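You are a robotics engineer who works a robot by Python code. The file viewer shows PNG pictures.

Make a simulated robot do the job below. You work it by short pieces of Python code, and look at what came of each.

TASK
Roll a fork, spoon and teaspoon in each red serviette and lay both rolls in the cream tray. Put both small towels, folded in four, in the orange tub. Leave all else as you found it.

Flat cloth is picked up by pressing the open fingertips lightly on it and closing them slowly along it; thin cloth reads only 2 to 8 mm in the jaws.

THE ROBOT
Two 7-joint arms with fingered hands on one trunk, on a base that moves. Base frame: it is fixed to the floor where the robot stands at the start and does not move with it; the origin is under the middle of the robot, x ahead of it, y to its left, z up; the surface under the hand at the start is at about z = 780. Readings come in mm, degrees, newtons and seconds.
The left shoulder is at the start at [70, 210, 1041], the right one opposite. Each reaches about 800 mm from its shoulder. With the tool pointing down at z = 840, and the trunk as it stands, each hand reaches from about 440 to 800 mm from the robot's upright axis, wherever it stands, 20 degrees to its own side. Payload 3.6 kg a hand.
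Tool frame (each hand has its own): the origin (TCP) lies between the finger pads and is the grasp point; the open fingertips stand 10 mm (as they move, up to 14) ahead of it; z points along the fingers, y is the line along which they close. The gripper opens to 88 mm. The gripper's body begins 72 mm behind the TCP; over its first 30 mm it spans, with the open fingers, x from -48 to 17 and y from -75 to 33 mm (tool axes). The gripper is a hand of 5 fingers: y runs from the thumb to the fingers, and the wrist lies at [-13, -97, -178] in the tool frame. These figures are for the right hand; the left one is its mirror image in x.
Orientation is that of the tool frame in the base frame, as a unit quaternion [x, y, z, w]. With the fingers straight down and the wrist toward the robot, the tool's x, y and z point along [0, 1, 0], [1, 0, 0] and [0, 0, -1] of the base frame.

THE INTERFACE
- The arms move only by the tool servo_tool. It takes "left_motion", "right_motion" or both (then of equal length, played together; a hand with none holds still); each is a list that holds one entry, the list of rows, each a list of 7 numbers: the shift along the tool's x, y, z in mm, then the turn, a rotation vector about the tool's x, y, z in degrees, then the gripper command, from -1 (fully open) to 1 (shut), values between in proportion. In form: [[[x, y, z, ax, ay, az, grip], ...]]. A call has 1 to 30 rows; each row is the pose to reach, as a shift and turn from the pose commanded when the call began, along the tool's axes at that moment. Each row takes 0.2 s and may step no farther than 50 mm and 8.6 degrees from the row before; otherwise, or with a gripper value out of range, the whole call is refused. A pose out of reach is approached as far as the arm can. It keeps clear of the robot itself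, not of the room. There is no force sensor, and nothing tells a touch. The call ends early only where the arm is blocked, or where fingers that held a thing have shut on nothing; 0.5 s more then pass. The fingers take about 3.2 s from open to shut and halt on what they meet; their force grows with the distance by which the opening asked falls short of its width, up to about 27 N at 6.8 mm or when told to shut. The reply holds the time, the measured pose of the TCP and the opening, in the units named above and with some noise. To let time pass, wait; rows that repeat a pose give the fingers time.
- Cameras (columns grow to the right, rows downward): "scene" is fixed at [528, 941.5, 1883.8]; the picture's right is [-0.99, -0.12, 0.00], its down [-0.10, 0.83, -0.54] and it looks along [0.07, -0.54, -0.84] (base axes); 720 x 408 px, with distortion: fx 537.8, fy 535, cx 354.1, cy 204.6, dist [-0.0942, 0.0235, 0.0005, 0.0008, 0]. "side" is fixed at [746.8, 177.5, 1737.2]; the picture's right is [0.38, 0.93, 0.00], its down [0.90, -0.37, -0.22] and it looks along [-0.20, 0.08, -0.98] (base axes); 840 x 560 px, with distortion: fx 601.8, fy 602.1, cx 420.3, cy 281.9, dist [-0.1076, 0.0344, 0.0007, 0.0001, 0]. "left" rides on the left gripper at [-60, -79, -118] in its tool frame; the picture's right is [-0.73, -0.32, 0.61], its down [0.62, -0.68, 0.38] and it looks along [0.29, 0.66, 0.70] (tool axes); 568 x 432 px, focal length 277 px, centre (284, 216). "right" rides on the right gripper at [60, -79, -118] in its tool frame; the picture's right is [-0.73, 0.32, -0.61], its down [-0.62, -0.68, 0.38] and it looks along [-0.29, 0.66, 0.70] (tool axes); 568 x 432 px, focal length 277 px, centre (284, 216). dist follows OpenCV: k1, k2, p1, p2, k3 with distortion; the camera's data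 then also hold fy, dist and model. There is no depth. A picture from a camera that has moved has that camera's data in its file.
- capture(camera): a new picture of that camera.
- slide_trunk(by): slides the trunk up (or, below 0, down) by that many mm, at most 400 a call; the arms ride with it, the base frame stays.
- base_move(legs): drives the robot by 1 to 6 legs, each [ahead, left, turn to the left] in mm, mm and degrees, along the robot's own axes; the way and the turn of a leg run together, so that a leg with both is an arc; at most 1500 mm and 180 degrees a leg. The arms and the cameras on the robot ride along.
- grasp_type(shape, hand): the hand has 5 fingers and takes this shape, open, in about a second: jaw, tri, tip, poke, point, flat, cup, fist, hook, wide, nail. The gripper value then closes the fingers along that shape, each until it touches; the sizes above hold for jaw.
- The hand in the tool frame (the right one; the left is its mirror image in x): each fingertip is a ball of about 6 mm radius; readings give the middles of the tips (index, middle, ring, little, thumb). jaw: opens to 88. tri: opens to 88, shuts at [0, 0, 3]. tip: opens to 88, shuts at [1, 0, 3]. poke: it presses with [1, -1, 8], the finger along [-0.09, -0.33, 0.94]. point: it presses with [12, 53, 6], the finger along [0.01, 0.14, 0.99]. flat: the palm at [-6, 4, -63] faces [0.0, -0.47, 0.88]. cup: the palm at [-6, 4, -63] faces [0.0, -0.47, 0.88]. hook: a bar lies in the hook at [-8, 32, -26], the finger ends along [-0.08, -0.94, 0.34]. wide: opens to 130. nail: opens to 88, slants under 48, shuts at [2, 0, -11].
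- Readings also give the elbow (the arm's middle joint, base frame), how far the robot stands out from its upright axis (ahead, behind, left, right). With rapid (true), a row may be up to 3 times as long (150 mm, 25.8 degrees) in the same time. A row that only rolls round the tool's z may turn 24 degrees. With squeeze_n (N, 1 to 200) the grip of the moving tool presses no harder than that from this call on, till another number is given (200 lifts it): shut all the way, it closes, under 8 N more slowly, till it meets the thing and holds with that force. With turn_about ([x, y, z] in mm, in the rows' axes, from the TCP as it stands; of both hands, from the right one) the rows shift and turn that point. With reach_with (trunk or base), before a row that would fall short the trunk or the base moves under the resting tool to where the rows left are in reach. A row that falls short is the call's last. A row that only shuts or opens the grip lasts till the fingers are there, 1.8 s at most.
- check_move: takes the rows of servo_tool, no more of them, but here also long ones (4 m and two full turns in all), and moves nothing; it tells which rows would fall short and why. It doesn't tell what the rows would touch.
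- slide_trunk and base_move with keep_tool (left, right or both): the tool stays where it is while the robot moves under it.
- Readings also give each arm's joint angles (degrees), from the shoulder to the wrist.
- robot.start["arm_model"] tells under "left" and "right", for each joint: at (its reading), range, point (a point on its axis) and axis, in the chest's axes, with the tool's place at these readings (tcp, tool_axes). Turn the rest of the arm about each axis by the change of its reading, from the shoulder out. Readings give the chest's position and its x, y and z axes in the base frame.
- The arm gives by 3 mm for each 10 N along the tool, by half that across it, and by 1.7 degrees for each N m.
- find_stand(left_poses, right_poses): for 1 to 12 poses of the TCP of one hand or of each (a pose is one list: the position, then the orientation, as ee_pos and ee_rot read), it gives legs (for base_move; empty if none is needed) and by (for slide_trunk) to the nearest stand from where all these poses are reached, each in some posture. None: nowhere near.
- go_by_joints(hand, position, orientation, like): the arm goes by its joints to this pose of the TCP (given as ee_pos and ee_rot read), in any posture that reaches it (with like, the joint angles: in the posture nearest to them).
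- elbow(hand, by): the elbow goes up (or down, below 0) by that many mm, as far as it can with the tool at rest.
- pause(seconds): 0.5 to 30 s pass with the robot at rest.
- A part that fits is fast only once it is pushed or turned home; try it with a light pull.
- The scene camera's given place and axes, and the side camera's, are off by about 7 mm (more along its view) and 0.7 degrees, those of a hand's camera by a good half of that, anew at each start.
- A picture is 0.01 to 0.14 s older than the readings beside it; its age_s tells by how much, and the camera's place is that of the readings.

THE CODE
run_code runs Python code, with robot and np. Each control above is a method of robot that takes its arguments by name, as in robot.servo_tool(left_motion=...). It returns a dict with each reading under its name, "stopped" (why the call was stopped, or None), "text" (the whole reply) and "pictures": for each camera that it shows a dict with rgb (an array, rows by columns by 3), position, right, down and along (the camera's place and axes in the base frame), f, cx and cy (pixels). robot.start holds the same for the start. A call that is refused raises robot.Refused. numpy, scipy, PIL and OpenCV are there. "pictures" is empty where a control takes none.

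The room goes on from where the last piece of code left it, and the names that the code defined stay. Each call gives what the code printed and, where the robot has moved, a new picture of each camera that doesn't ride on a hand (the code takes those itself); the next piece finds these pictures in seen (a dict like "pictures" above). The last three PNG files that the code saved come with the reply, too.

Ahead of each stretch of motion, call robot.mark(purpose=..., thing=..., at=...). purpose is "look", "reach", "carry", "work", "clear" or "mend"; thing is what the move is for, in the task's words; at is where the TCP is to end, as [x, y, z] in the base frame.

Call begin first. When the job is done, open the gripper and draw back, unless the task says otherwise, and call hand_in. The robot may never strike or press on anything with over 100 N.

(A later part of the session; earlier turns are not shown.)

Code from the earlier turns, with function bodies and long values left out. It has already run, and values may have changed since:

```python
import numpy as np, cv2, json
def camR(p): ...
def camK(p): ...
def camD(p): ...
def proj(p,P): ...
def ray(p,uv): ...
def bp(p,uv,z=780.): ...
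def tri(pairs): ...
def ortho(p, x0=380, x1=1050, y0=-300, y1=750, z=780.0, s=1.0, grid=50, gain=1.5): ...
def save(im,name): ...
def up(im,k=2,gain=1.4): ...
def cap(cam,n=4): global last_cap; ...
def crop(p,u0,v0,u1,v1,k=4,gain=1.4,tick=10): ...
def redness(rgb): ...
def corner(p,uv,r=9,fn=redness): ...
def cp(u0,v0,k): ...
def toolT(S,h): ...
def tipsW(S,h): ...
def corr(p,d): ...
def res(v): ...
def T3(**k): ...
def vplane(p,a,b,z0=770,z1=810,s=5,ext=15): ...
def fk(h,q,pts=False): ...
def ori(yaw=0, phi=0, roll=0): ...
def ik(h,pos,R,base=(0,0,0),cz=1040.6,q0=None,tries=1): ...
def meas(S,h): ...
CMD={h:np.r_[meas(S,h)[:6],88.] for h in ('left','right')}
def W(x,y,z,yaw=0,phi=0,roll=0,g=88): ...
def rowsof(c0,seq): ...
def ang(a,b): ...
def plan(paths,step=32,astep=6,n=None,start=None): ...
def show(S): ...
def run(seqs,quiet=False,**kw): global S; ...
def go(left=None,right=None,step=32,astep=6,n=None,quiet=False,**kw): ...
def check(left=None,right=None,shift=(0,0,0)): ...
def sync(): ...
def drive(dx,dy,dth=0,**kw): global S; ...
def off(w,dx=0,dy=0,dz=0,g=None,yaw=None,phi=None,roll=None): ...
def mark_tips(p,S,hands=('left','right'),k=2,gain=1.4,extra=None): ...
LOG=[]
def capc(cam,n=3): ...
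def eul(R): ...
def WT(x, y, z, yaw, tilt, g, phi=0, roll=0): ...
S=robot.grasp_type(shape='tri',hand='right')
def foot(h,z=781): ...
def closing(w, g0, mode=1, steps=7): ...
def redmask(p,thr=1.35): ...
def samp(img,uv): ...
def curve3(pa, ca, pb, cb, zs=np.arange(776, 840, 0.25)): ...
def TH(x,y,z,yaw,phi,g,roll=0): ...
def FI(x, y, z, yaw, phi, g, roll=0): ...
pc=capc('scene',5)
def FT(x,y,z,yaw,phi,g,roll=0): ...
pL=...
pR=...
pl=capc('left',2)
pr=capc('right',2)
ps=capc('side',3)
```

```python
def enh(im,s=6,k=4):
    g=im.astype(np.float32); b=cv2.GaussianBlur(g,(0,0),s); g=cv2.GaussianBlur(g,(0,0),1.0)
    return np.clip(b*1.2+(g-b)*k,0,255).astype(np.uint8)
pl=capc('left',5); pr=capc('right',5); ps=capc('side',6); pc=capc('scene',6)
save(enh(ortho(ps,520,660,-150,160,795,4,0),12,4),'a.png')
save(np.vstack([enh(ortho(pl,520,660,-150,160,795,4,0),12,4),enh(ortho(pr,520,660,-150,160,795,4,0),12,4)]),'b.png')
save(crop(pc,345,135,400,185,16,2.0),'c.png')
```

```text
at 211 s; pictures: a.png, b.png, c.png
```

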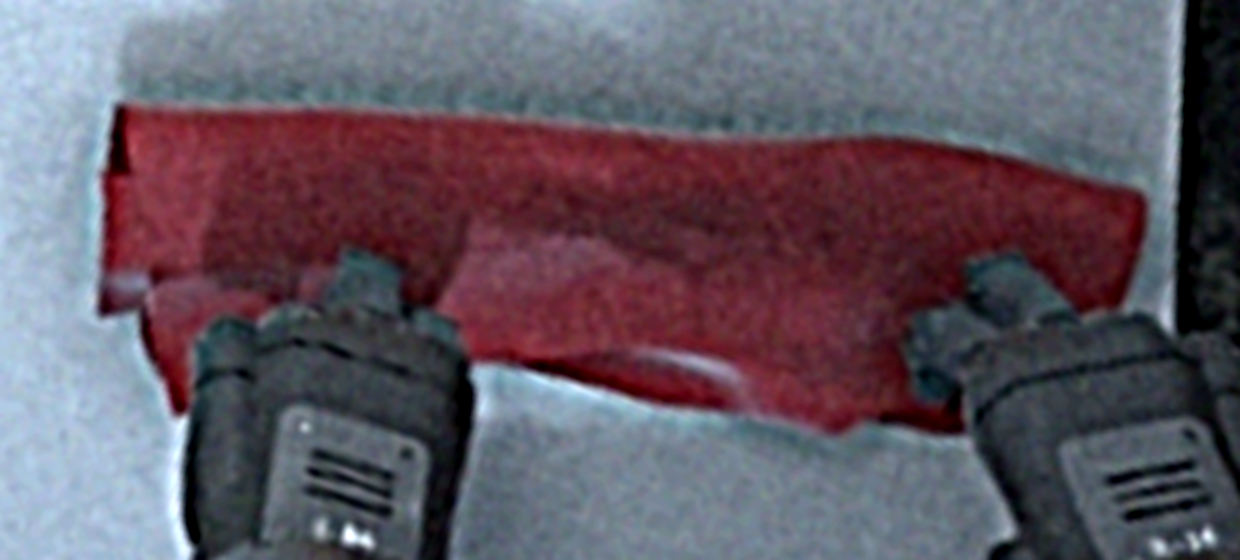

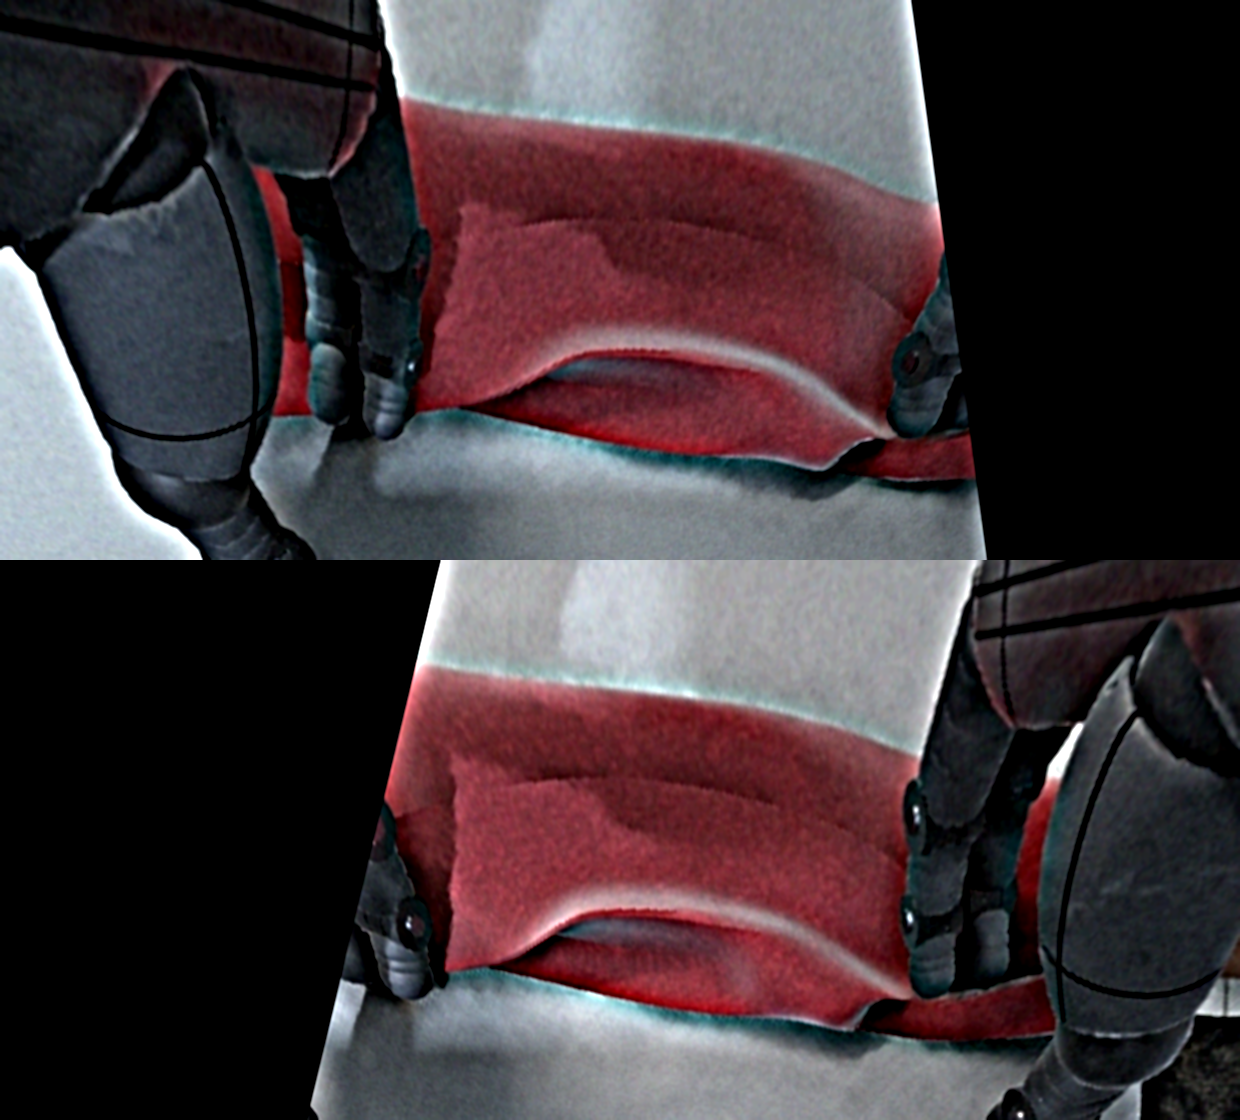

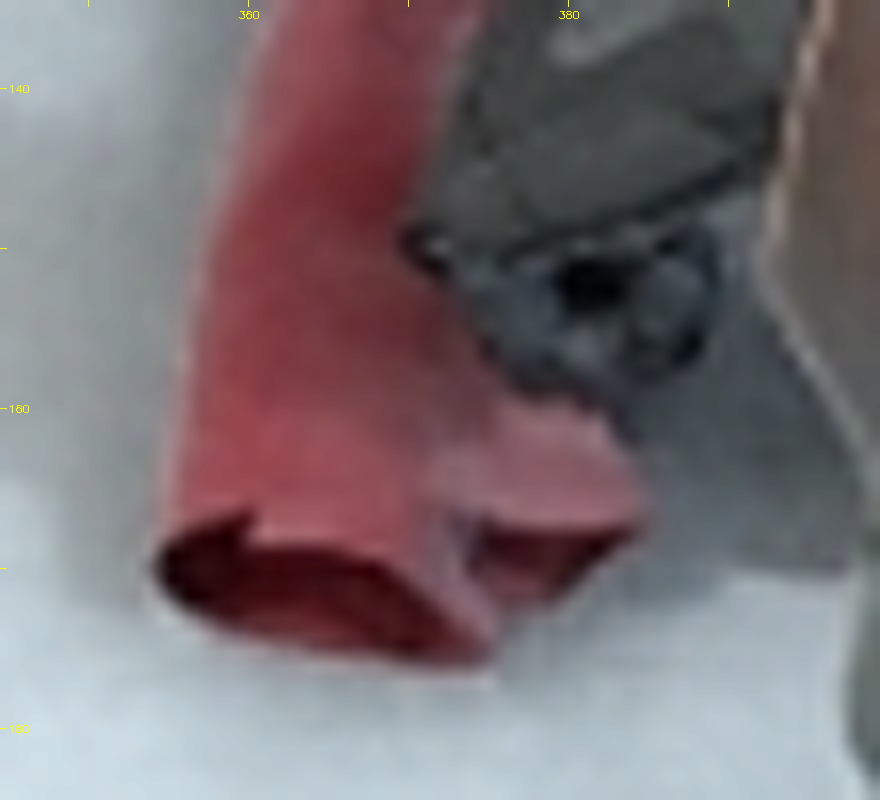

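```python
r=CMD['right'].copy()
try:
    go(left=[FT(562,74,806,-17,10,36),FT(578,76,813,-17,5,36),FT(579,76,788,-17,4,36)],right=[r,r,FT(563,-81,787,11,14,36)],step=9,astep=5,n=[2,2,3])
    go(left=[FT(560,76,786.5,-17,10,36),FT(528,76,786,-17,14,36),FT(518,76,799,-17,16,36)],right=[FT(549,-81,786.3,11,14,36),FT(522,-81,786,11,15,36),FT(514,-81,799,11,17,36)],step=7,astep=5)
except Exception as e: print(e)
pl=capc('left',3); pr=capc('right',3); ps=capc('side',4); pc=capc('scene',4)
save(np.vstack([enh(ortho(pl,490,660,-150,160,790,3.5,0),12,3),enh(ortho(pr,490,660,-150,160,790,3.5,0),12,3)]),'a.png')
save(ortho(ps,480,700,-170,180,790,3,20),'b.png');save(crop(pc,345,135,410,185,14,2.0),'c.png')
```

```text
left: [555.7, 82.8, 794.9, -17.0, 3.9, -0.0, 36.0] err [-0.3, -0.2, 2.2, -0.0, -0.1, -0.0] j [112, 27, -125, 128, 52, -58, 100]
 right: [540.4, -85.3, 796.7, 10.9, 13.8, 0.1, 34.9] err [-0.2, 0.1, 0.9, -0.1, -0.2, 0.1] j [111, 45, -124, 131, 64, -60, 82]
 t 212.7 base [129.2, 47.0, 0.0] chest z 1040.3 stopped: None
 left: [496.3, 82.9, 808.6, -17.3, 15.8, -0.2, 36.7] err [-0.2, 0.3, 0.0, -0.3, -0.2, -0.2] j [116, 26, -122, 132, 70, -59, 95]
 right: [491.6, -85.3, 808.8, 10.9, 16.9, 0.1, 34.5] err [-0.4, -0.0, -0.2, -0.1, -0.1, 0.1] j [114, 46, -124, 140, 67, -64, 86]
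 t 215.5 base [129.1, 47.0, 0.0] chest z 1041.6 stopped: None
at 216 s; pictures: scene, side, a.png, b.png, c.png
```

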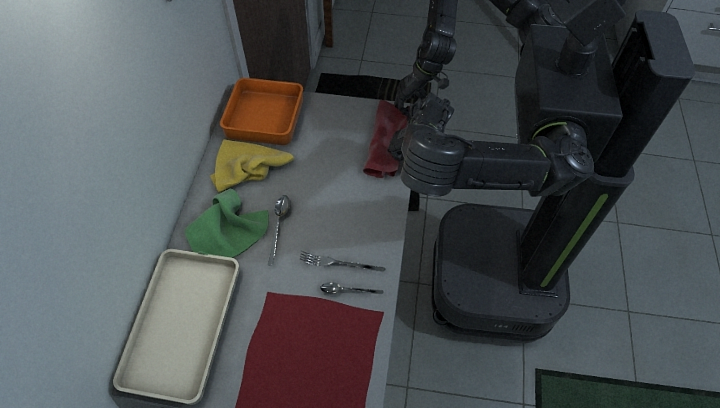

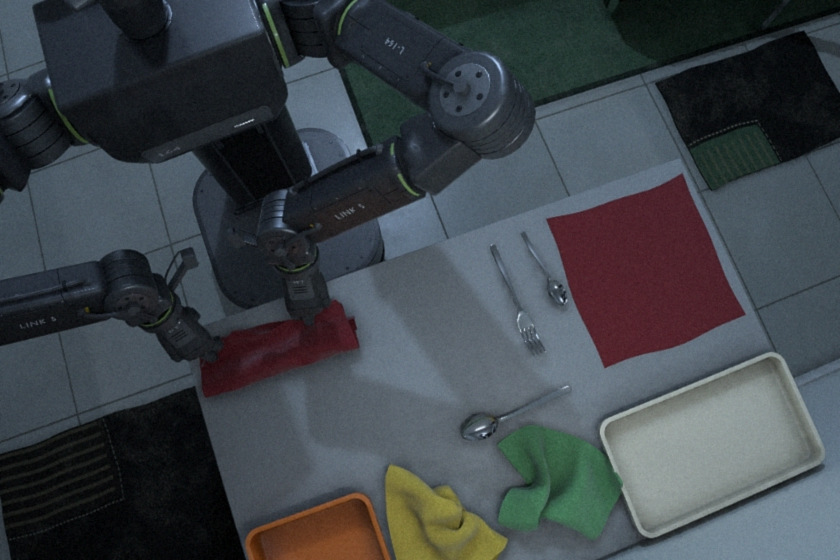

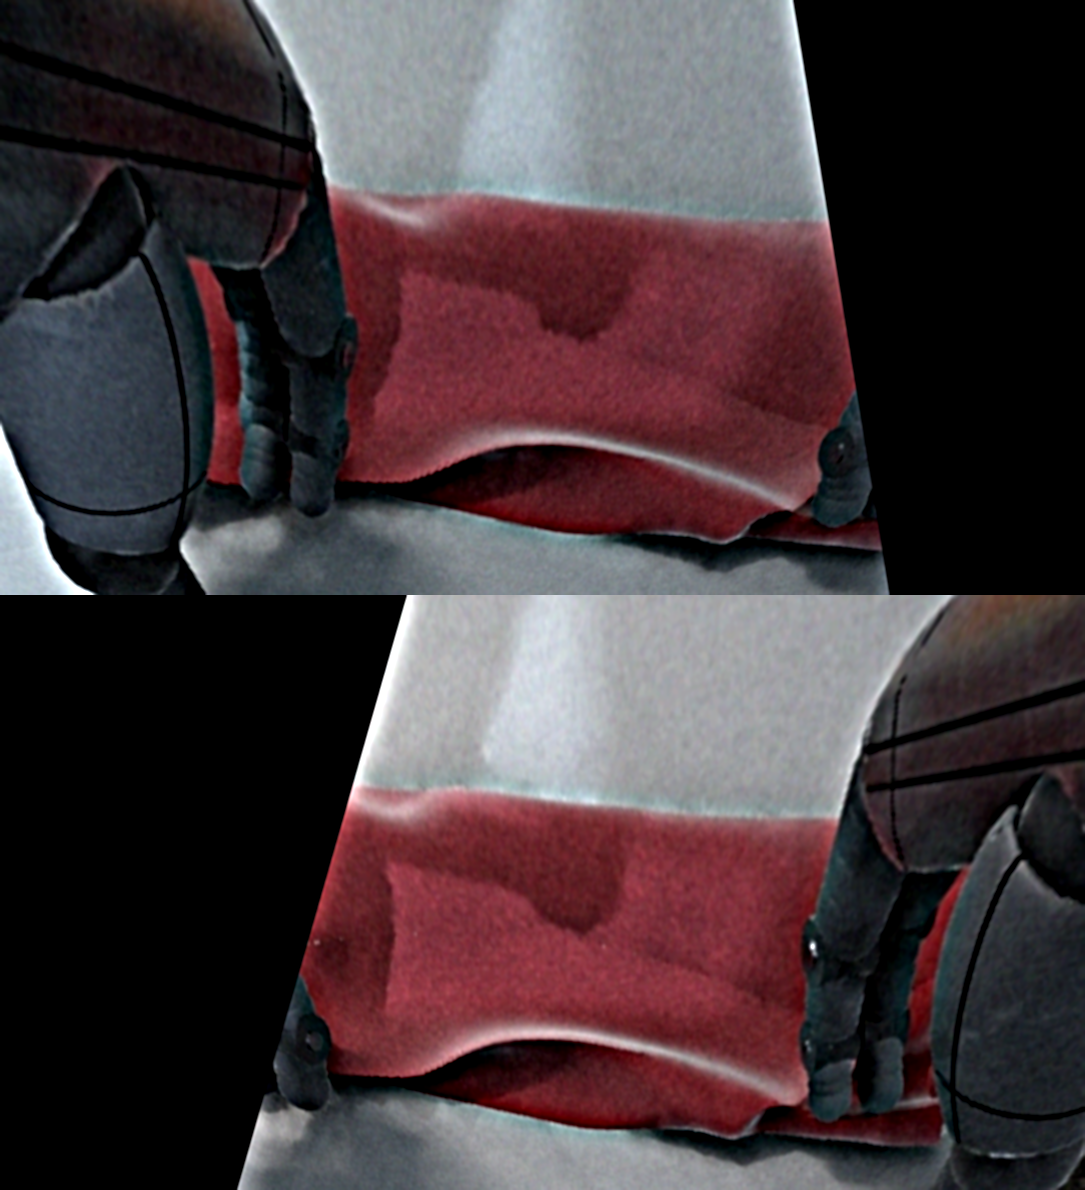

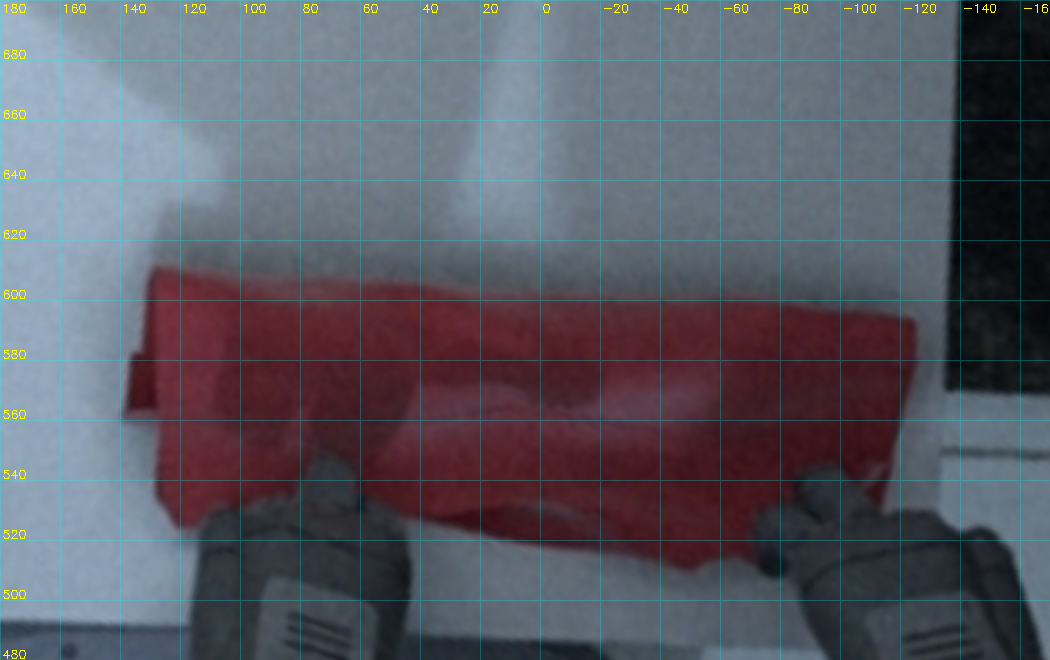

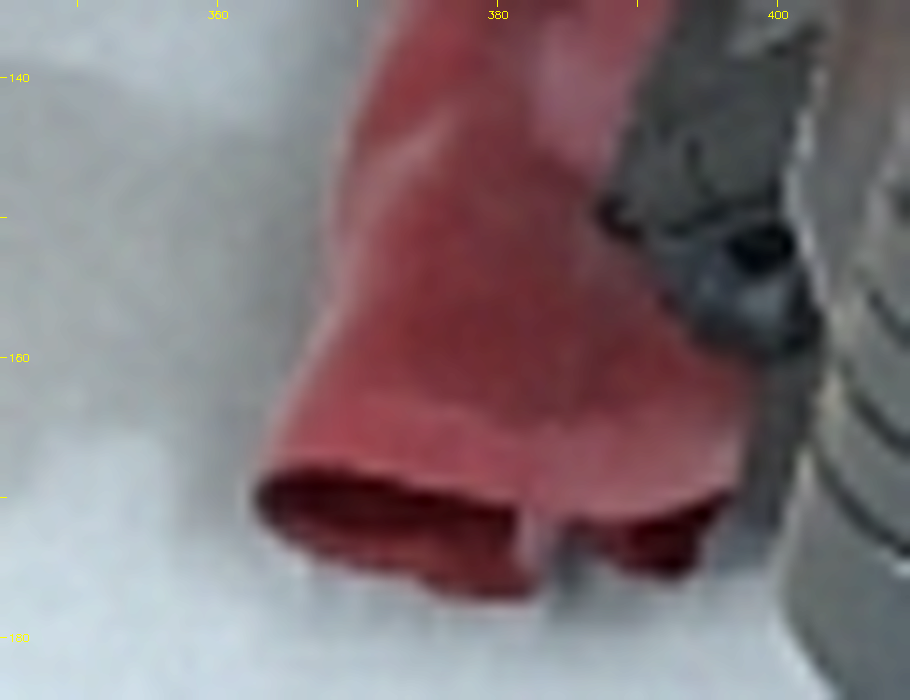

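```python
for w in (TH(540,150,815,-85,-20,30),TH(540,113,790,-85,-25,24),WT(520,115,815,-85,-20,0,-20),WT(490,115,800,-85,-35,0,-15)):
    print(np.round(w),ik('left',w[:3],ori(*w[3:6]),(129,47,0),1040,q0=[106,50,-122,131,62,-33,34]),ik('left',w[:3],ori(*w[3:6]),(60,47,0),1040,q0=[106,50,-122,131,62,-33,34]))
print(tri([(pc,(396.5,154.7)),(ps,proj(ps,[[533,128,795]])[0])]))
for uv in ((396.5,154.7),(393,160.5),(386,157),(382.5,162),(362.5,155)): print(uv,[np.round(bp(pc,uv,z)[0]).tolist() for z in (782,790,800)])
save(crop(ps,310,290,375,360,14,2.2),'a.png')
```

```text
[542. 131. 825. -85. -20.   0.  30.] (array([  91.,   61., -108.,  119.,  130.,  -29.,  -58.]), np.float64(0.0)) (array([  89.,   52., -103.,  102.,  139.,  -37.,  -67.]), np.float64(0.0))
[541.  98. 800. -85. -25.   0.  24.] (array([ 75.,  57., -95., 117., 124., -27., -57.]), np.float64(0.0)) (array([ 57.,  47., -68., 101., 115., -45., -56.]), np.float64(0.0))
[520. 115. 815. -85. -22.  20.   0.] (array([  81.,   65., -103.,  133.,   82.,  -17.,  -33.]), np.float64(0.0)) (array([  82.,   58., -100.,  118.,  109.,  -20.,  -58.]), np.float64(0.0))
[490. 115. 800. -84. -18.  35.   0.] (array([ 108.,   55., -144.,  141.,  -31.,  -22.,   69.]), np.float64(13.5)) (array([ 72.,  62., -96., 131.,  44., -19., -12.]), np.float64(0.0))
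(array([539.60837415, 128.94545017, 862.8372487 ]), [np.float64(9.030233221860493), np.float64(9.030233221860433)])
(396.5, 154.7) [[531.0, 60.0, 782.0], [531.0, 66.0, 790.0], [531.0, 74.0, 800.0]]
(393, 160.5) [[539.0, 80.0, 782.0], [539.0, 86.0, 790.0], [539.0, 94.0, 800.0]]
(386, 157) [[558.0, 71.0, 782.0], [558.0, 77.0, 790.0], [557.0, 85.0, 800.0]]
(382.5, 162) [[565.0, 88.0, 782.0], [565.0, 94.0, 790.0], [565.0, 102.0, 800.0]]
(362.5, 155) [[619.0, 71.0, 782.0], [619.0, 77.0, 790.0], [618.0, 85.0, 800.0]]
at 216 s; pictures: a.png
```

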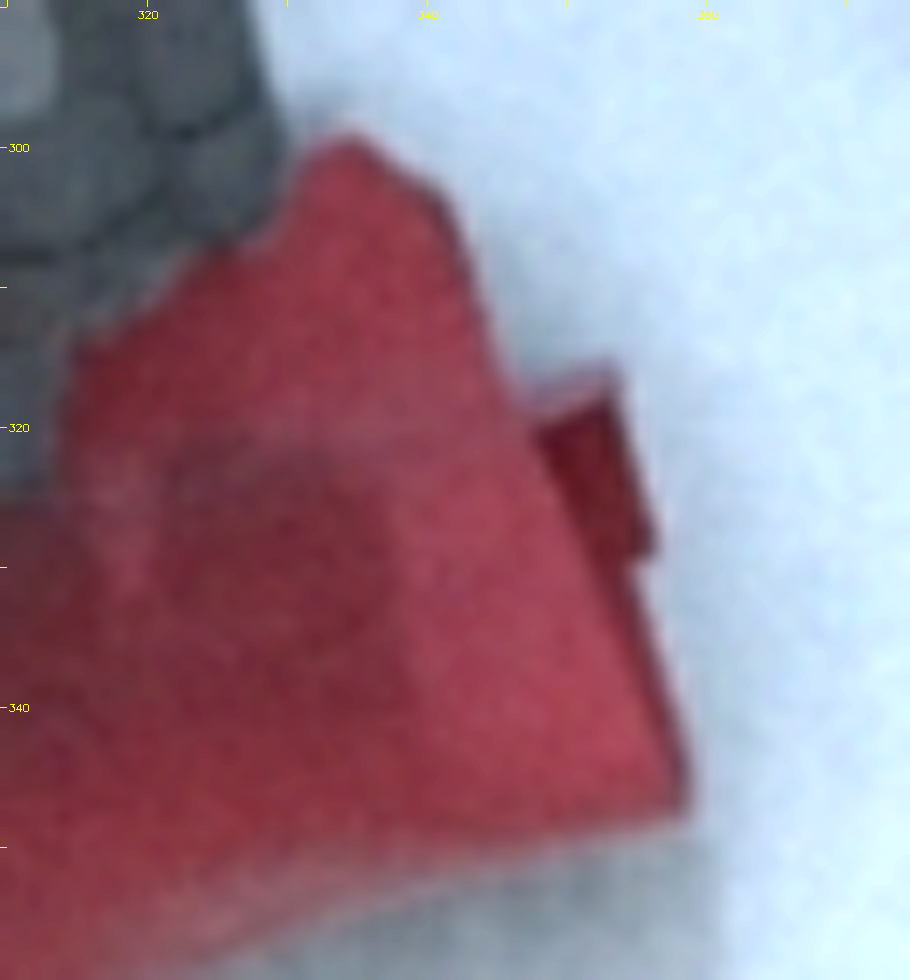

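```python
for uv in ((397.1,170.4),(394.6,175.9),(386,172.5),(383.2,177.6)): print(uv,[np.round(bp(pc,uv,z)[0]).tolist() for z in (782,790,800)])
robot.mark(purpose='mend',thing='red serviette',at=[541,128,810])
go(left=[W(503,100,828,-32,10,0,32),W(530,135,832,-65,-10,0,28),TH(540,148,797,-85,-25,26)],step=22,astep=7)
pl=capc('left',3); pr=capc('right',3); ps=capc('side',4); pc=capc('scene',4)
print(np.round(tipsW(S,'left')[[0,1,4]],1))
save(mark_tips(pl,S,('left',),2,1.5),'a.png'); save(crop(pc,355,140,420,200,14,2.0),'b.png'); save(enh(ortho(pl,490,640,-130,150,795,4,20),12,3),'c.png')
```

```text
(397.1, 170.4) [[526.0, 111.0, 782.0], [526.0, 117.0, 790.0], [526.0, 125.0, 800.0]]
(394.6, 175.9) [[531.0, 129.0, 782.0], [531.0, 135.0, 790.0], [531.0, 143.0, 800.0]]
(386, 172.5) [[553.0, 121.0, 782.0], [553.0, 127.0, 790.0], [553.0, 134.0, 800.0]]
(383.2, 177.6) [[559.0, 138.0, 782.0], [559.0, 144.0, 790.0], [559.0, 151.0, 800.0]]
 left: [541.5, 132.4, 807.1, -85.2, -25.0, 0.1, 27.5] err [0.1, 0.8, -0.3, -0.2, 0.0, 0.1] j [80, 63, -101, 118, 135, -29, -69]
 right: [491.7, -84.8, 808.9, 10.9, 17.0, -0.0, 34.3] err [-0.3, 0.5, -0.1, -0.1, -0.0, -0.0] j [114, 46, -124, 140, 67, -64, 86]
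 t 218.8 base [129.2, 47.0, 0.0] chest z 1041.1 stopped: None
[[536.6 113.1 813. ]
 [550.1 115.2 812.1]
 [540.  149.8 796.9]]
at 219 s; pictures: scene, side, a.png, b.png, c.png
```

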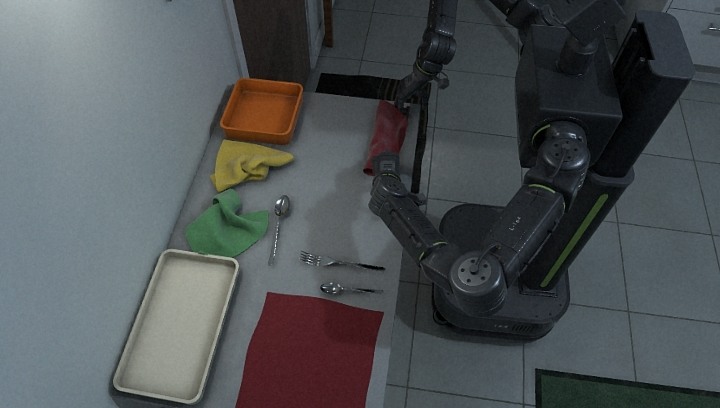

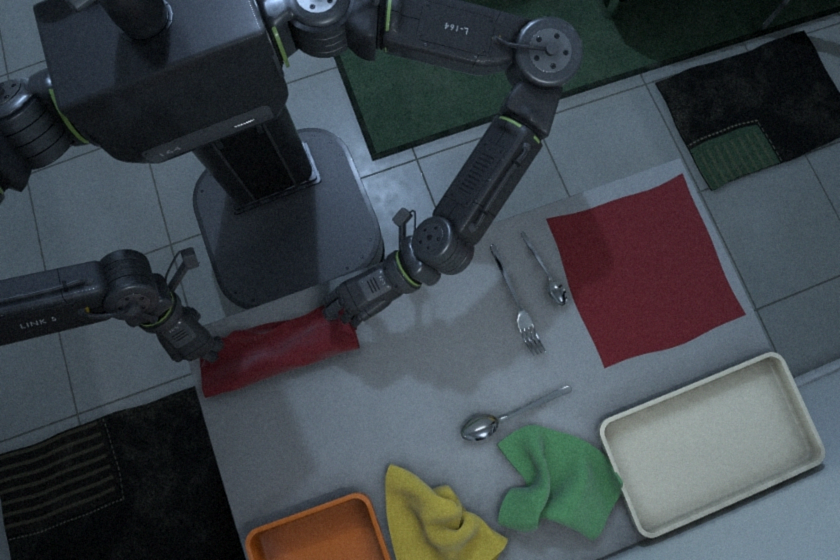

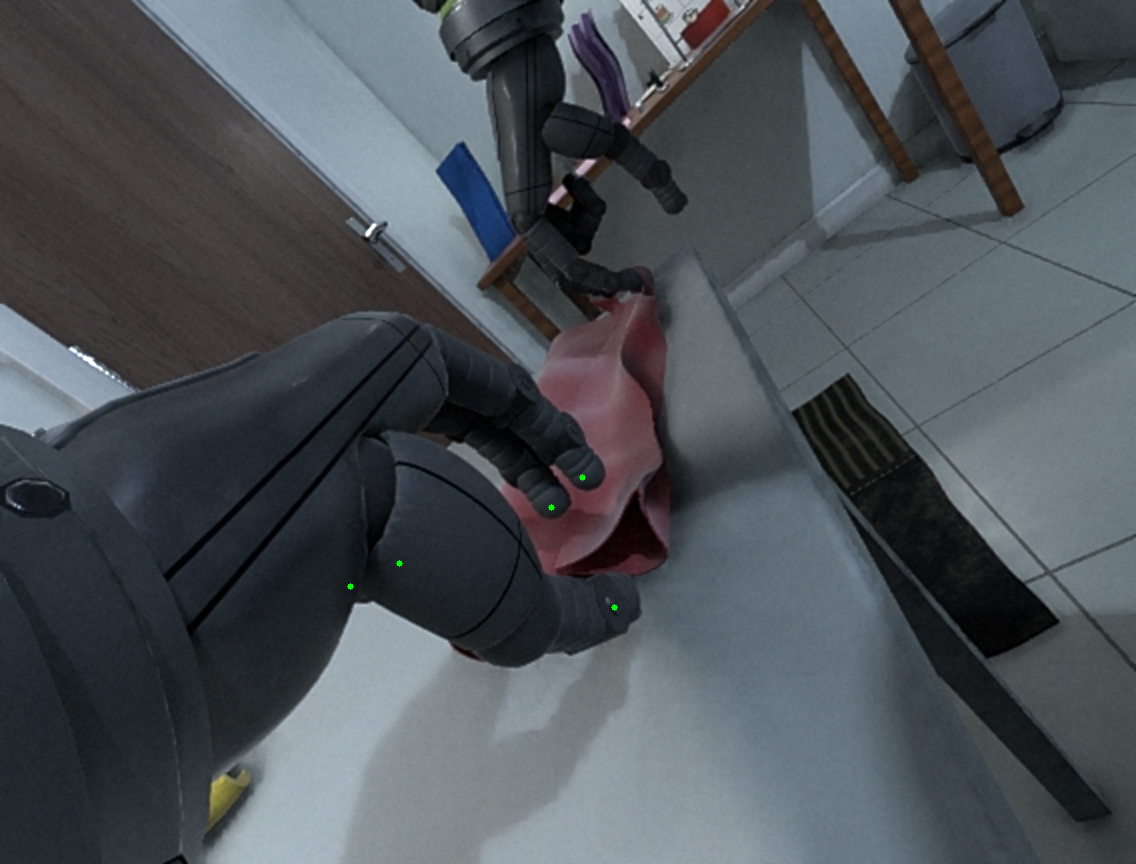

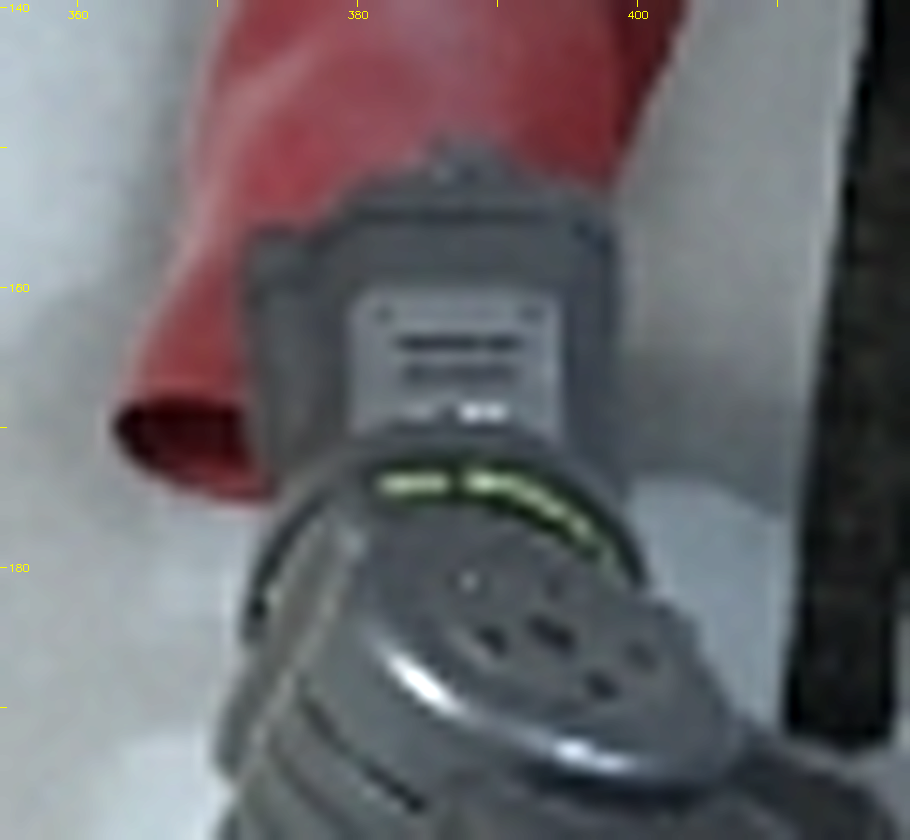

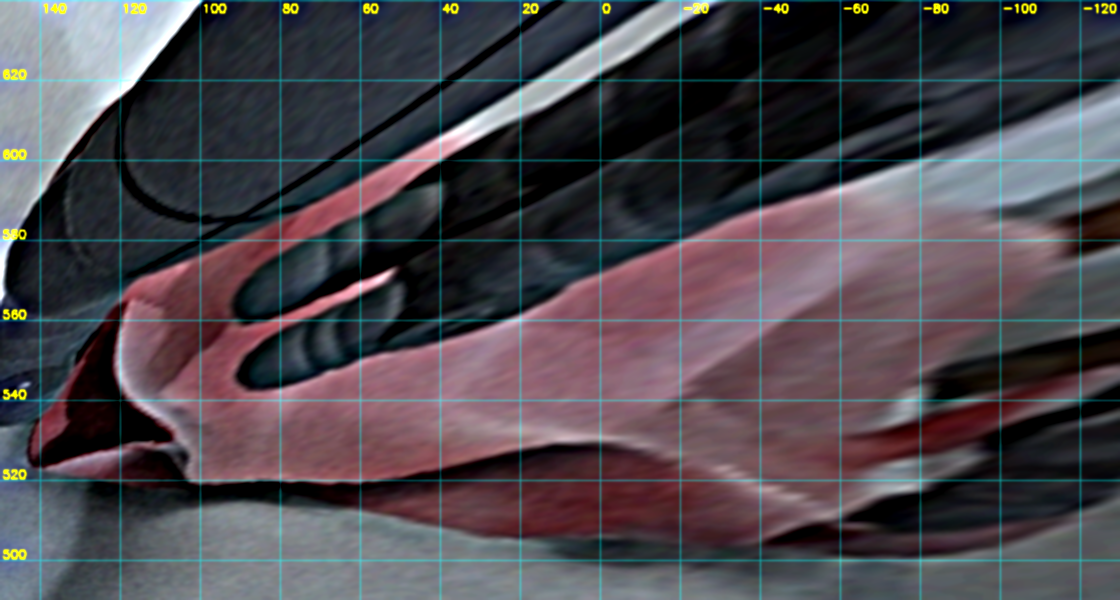

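```python
def bpy(p,uv,y):
    a=bp(p,uv,780)[0]; b=bp(p,uv,800)[0]; t=(y-a[1])/(b[1]-a[1]); return a+t*(b-a)
for uv in ((642,487),(666,560),(558,572),(603,545),(625,512),(640,574)): print(uv,[np.round(bpy(pl,np.array(uv)/2,y),1).tolist() for y in (118,127)])
pcs=[q for q in LOG if q.get('name',q.get('cam'))=='scene'] if isinstance(LOG[0],dict) else None
print(type(LOG[0]), LOG[0].keys() if isinstance(LOG[0],dict) else len(LOG[0]))
print(tri([(pl,(321,243.5)),(pc,(397.1,170.4))]),tri([(pl,(333,280)),(pc,(394.6,175.9))]),tri([(pl,(279,286)),(pc,(386,172.5))]))
save(crop(pl,260,110,360,300,5,1.6),'a.png')
```

```text
(642, 487) [[523.9, 118.0, 801.1], [520.3, 127.0, 806.8]]
(666, 560) [[536.3, 118.0, 774.2], [531.8, 127.0, 781.7]]
(558, 572) [[565.2, 118.0, 793.0], [558.8, 127.0, 799.2]]
(603, 545) [[546.9, 118.0, 792.0], [541.7, 127.0, 798.3]]
(625, 512) [[533.4, 118.0, 797.4], [529.2, 127.0, 803.3]]
(640, 574) [[546.2, 118.0, 774.9], [541.0, 127.0, 782.4]]
<class 'dict'> dict_keys(['position', 'right', 'down', 'along', 'f', 'cx', 'cy', 'age_s', 'rgb', 't', 'cam', 'S'])
(array([523.95044666, 124.44621011, 802.99376621]), [np.float64(2.831029472081827), np.float64(2.831029472081846)]) (array([530.66779994, 130.03811285, 783.71382709]), [np.float64(0.4553084152170202), np.float64(0.45530841521712545)]) (array([552.51606138, 137.10653608, 805.1176134 ]), [np.float64(1.0433055767437729), np.float64(1.0433055767436987)])
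at 219 s; pictures: a.png
```

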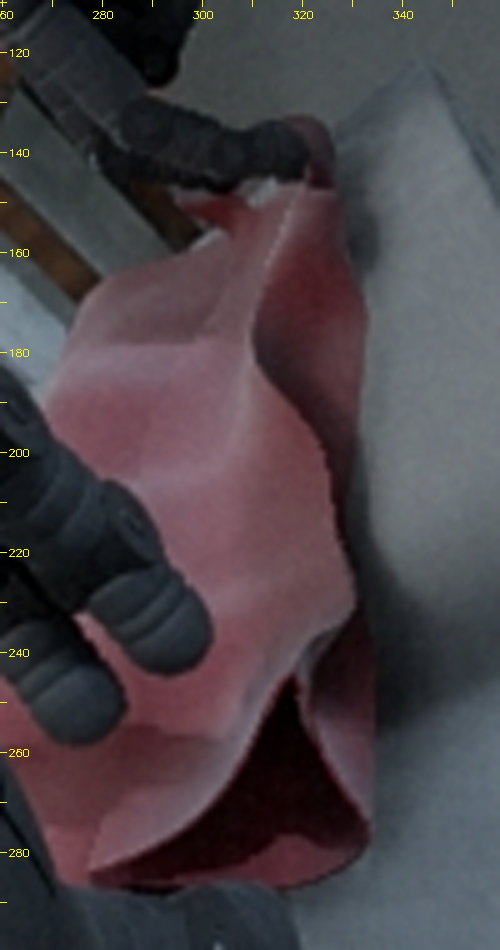

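```python
robot.mark(purpose='mend',thing='red serviette',at=[549,104,806])
c0={h:CMD[h].copy() for h in CMD}
S=robot.base_move(legs=[[-70,0,0]],keep_tool='both'); sync(); show(S)
for h in CMD: CMD[h][6]=c0[h][6]
go(left=[TH(537,136,791.5,-85,-25,26),TH(538,114,791.5,-85,-25,26),TH(548,110,799,-85,-25,26)],step=6)
pl=capc('left',3); ps=capc('side',3)
print(np.round(tipsW(S,'left')[[0,1,4]],1))
save(mark_tips(pl,S,('left',),2,1.5),'a.png')
```

```text
left: [541.8, 130.7, 807.3, -85.4, -25.0, 0.2, 27.5] err [0.0, 0.0, 0.0, 0.0, 0.0, 0.0] j [80, 55, -97, 101, 142, -37, -75]
 right: [491.5, -86.1, 808.8, 10.7, 17.0, -0.0, 34.3] err [0.0, 0.0, 0.0, 0.0, 0.0, 0.0] j [113, 43, -123, 125, 74, -60, 74]
 t 221.2 base [57.1, 46.3, -0.5] chest z 1041.0 stopped: None
 left: [549.6, 93.3, 809.4, -84.8, -25.0, 0.0, 27.5] err [0.2, -0.3, -0.0, 0.2, 0.0, 0.0] j [80, 49, -97, 100, 139, -33, -70]
 right: [491.6, -86.2, 808.8, 10.7, 17.0, -0.0, 34.3] err [0.1, -0.1, 0.0, 0.0, 0.0, 0.0] j [113, 43, -123, 125, 74, -60, 74]
 t 223.6 base [57.2, 46.3, -0.5] chest z 1041.0 stopped: None
[[544.8  73.9 815.3]
 [558.3  76.2 814.4]
 [548.  110.6 799.2]]
at 224 s; pictures: scene, side, a.png
```

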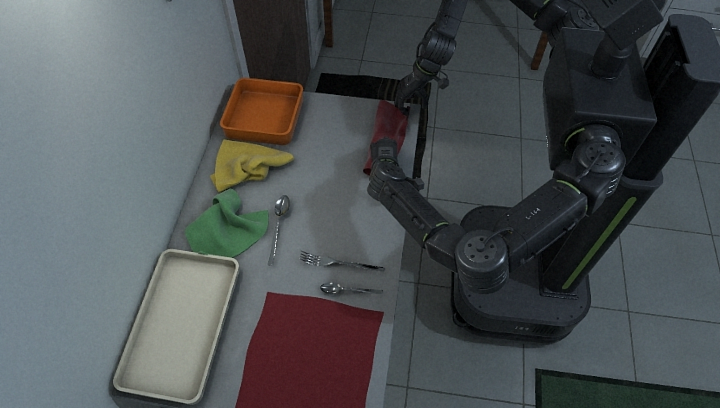

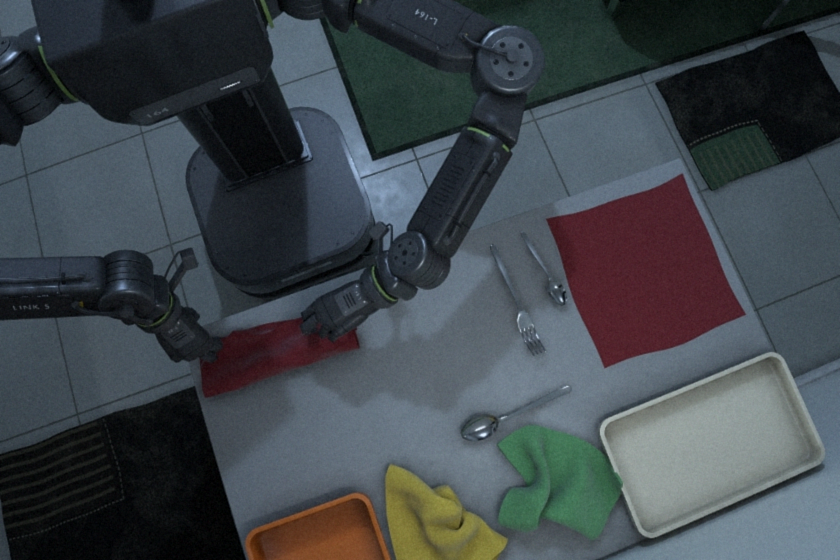

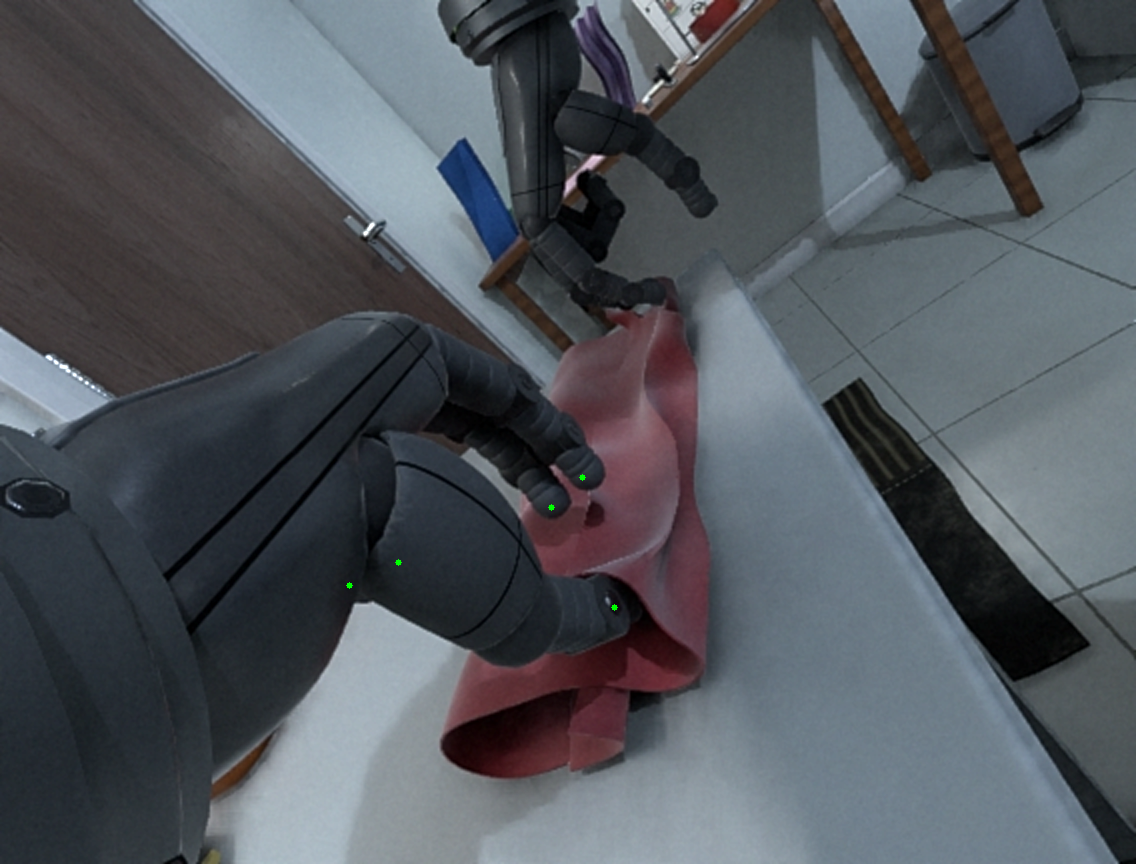

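```python
go(left=[TH(549,106,801,-85,-20,16),TH(550,104,802,-85,-18,7),TH(550,103,803,-85,-18,0),TH(550,103,803,-85,-18,0)],n=[3,3,3,4],squeeze_n=6)
print(S['left_fingertips'])
pl=capc('left',2); save(up(pl['rgb'],2,1.5),'a.png')
```

```text
left: [550.7, 97.5, 807.4, -84.8, -18.2, -0.0, 4.4] err [0.2, -0.3, 0.1, 0.2, -0.2, -0.0] j [89, 47, -105, 101, 135, -33, -62]
 right: [491.6, -86.3, 808.8, 10.7, 17.0, -0.0, 34.3] err [0.1, -0.2, 0.0, 0.0, 0.0, 0.0] j [113, 43, -123, 125, 74, -60, 74]
 t 227.0 base [57.2, 46.3, -0.5] chest z 1039.8 stopped: None
[[-6.6, 6.3, 1.7], [6.8, 5.9, 2.9], [21.3, -3.2, -55.2], [30.7, -4.0, -58.2], [-0.9, -3.9, 1.5]]
at 227 s; pictures: scene, side, a.png
```

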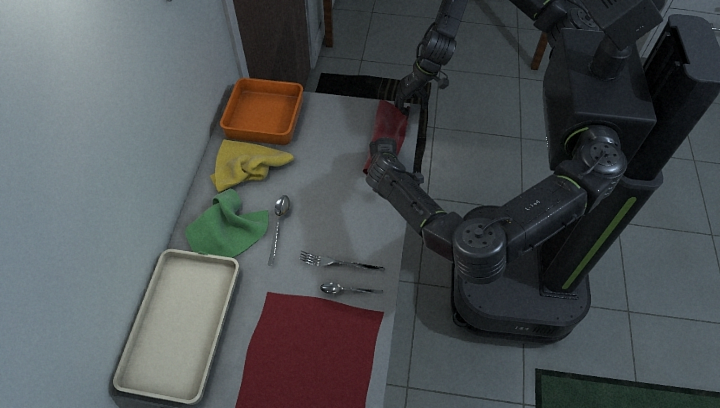

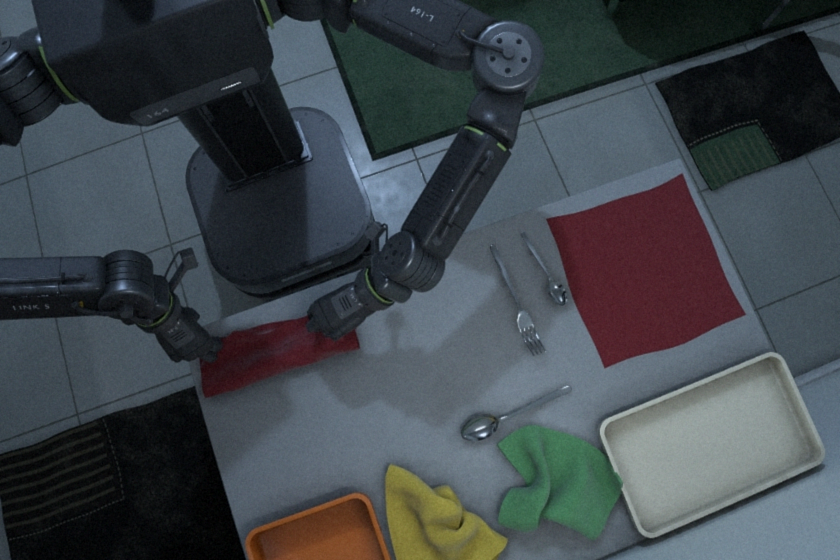

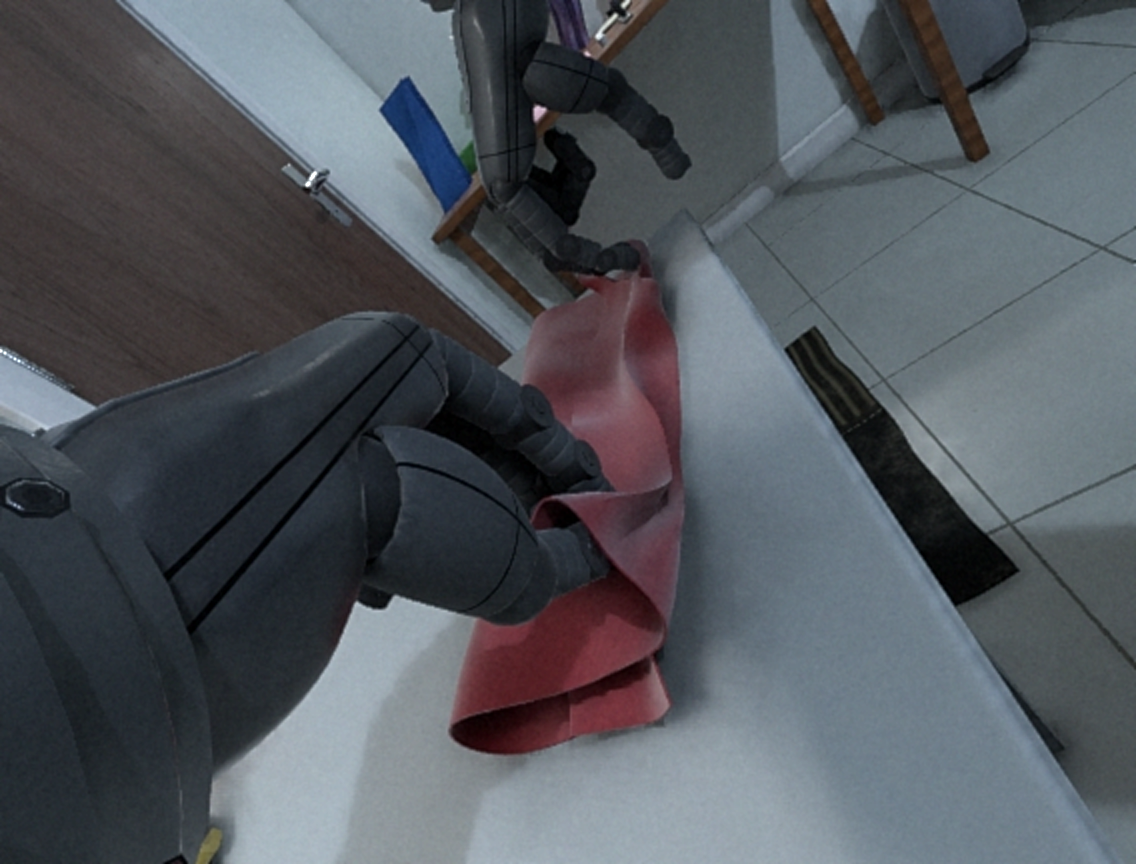

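```python
robot.mark(purpose='mend',thing='red serviette',at=[492,106,824])
pL=[WT(544,100,826,-85,-8,0,-18),WT(520,104,836,-85,-20,0,-18),WT(492,107,824,-85,-32,0,-18)]
pR=[W(494,-84,828,14,15,0,36),W(510,-70,848,22,12,0,36),W(530,-45,856,30,10,0,36)]
check(left=pL,right=pR)
try: go(left=pL,right=pR,step=11,astep=5)
except Exception as e: print(e)
pl=capc('left',3); pr=capc('right',3); ps=capc('side',3)
save(up(pl['rgb'],2,1.5),'a.png'); save(up(pr['rgb'],2,1.5),'b.png'); save(ortho(ps,440,660,-170,180,800,3,20),'c.png')
```

```text
every row is in reach
left fingertips at the last pose, as now bent (base frame): [[486.0, 100.0, 820.0], [499.0, 100.0, 827.0], [481.0, 129.0, 877.0], [487.0, 131.0, 886.0], [492.0, 110.0, 821.0]]
right fingertips at the last pose, as now bent (base frame): [[546.0, -28.0, 848.0], [554.0, -40.0, 849.0], [542.0, -63.0, 903.0], [547.0, -70.0, 909.0], [509.0, -57.0, 858.0]]
 left: [492.1, 106.9, 823.8, -84.1, -21.0, 31.7, 4.4] err [0.1, -0.1, -0.2, 0.0, 0.1, -0.2] j [118, 49, -145, 131, 128, 13, -77]
 right: [529.8, -45.1, 856.2, 29.9, 10.0, -0.2, 34.3] err [-0.2, -0.1, 0.2, -0.1, -0.0, -0.2] j [114, 40, -117, 118, 79, -54, 52]
 t 229.4 base [57.2, 46.3, -0.5] chest z 1040.5 stopped: None
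at 231 s; pictures: scene, side, a.png, b.png, c.png
```

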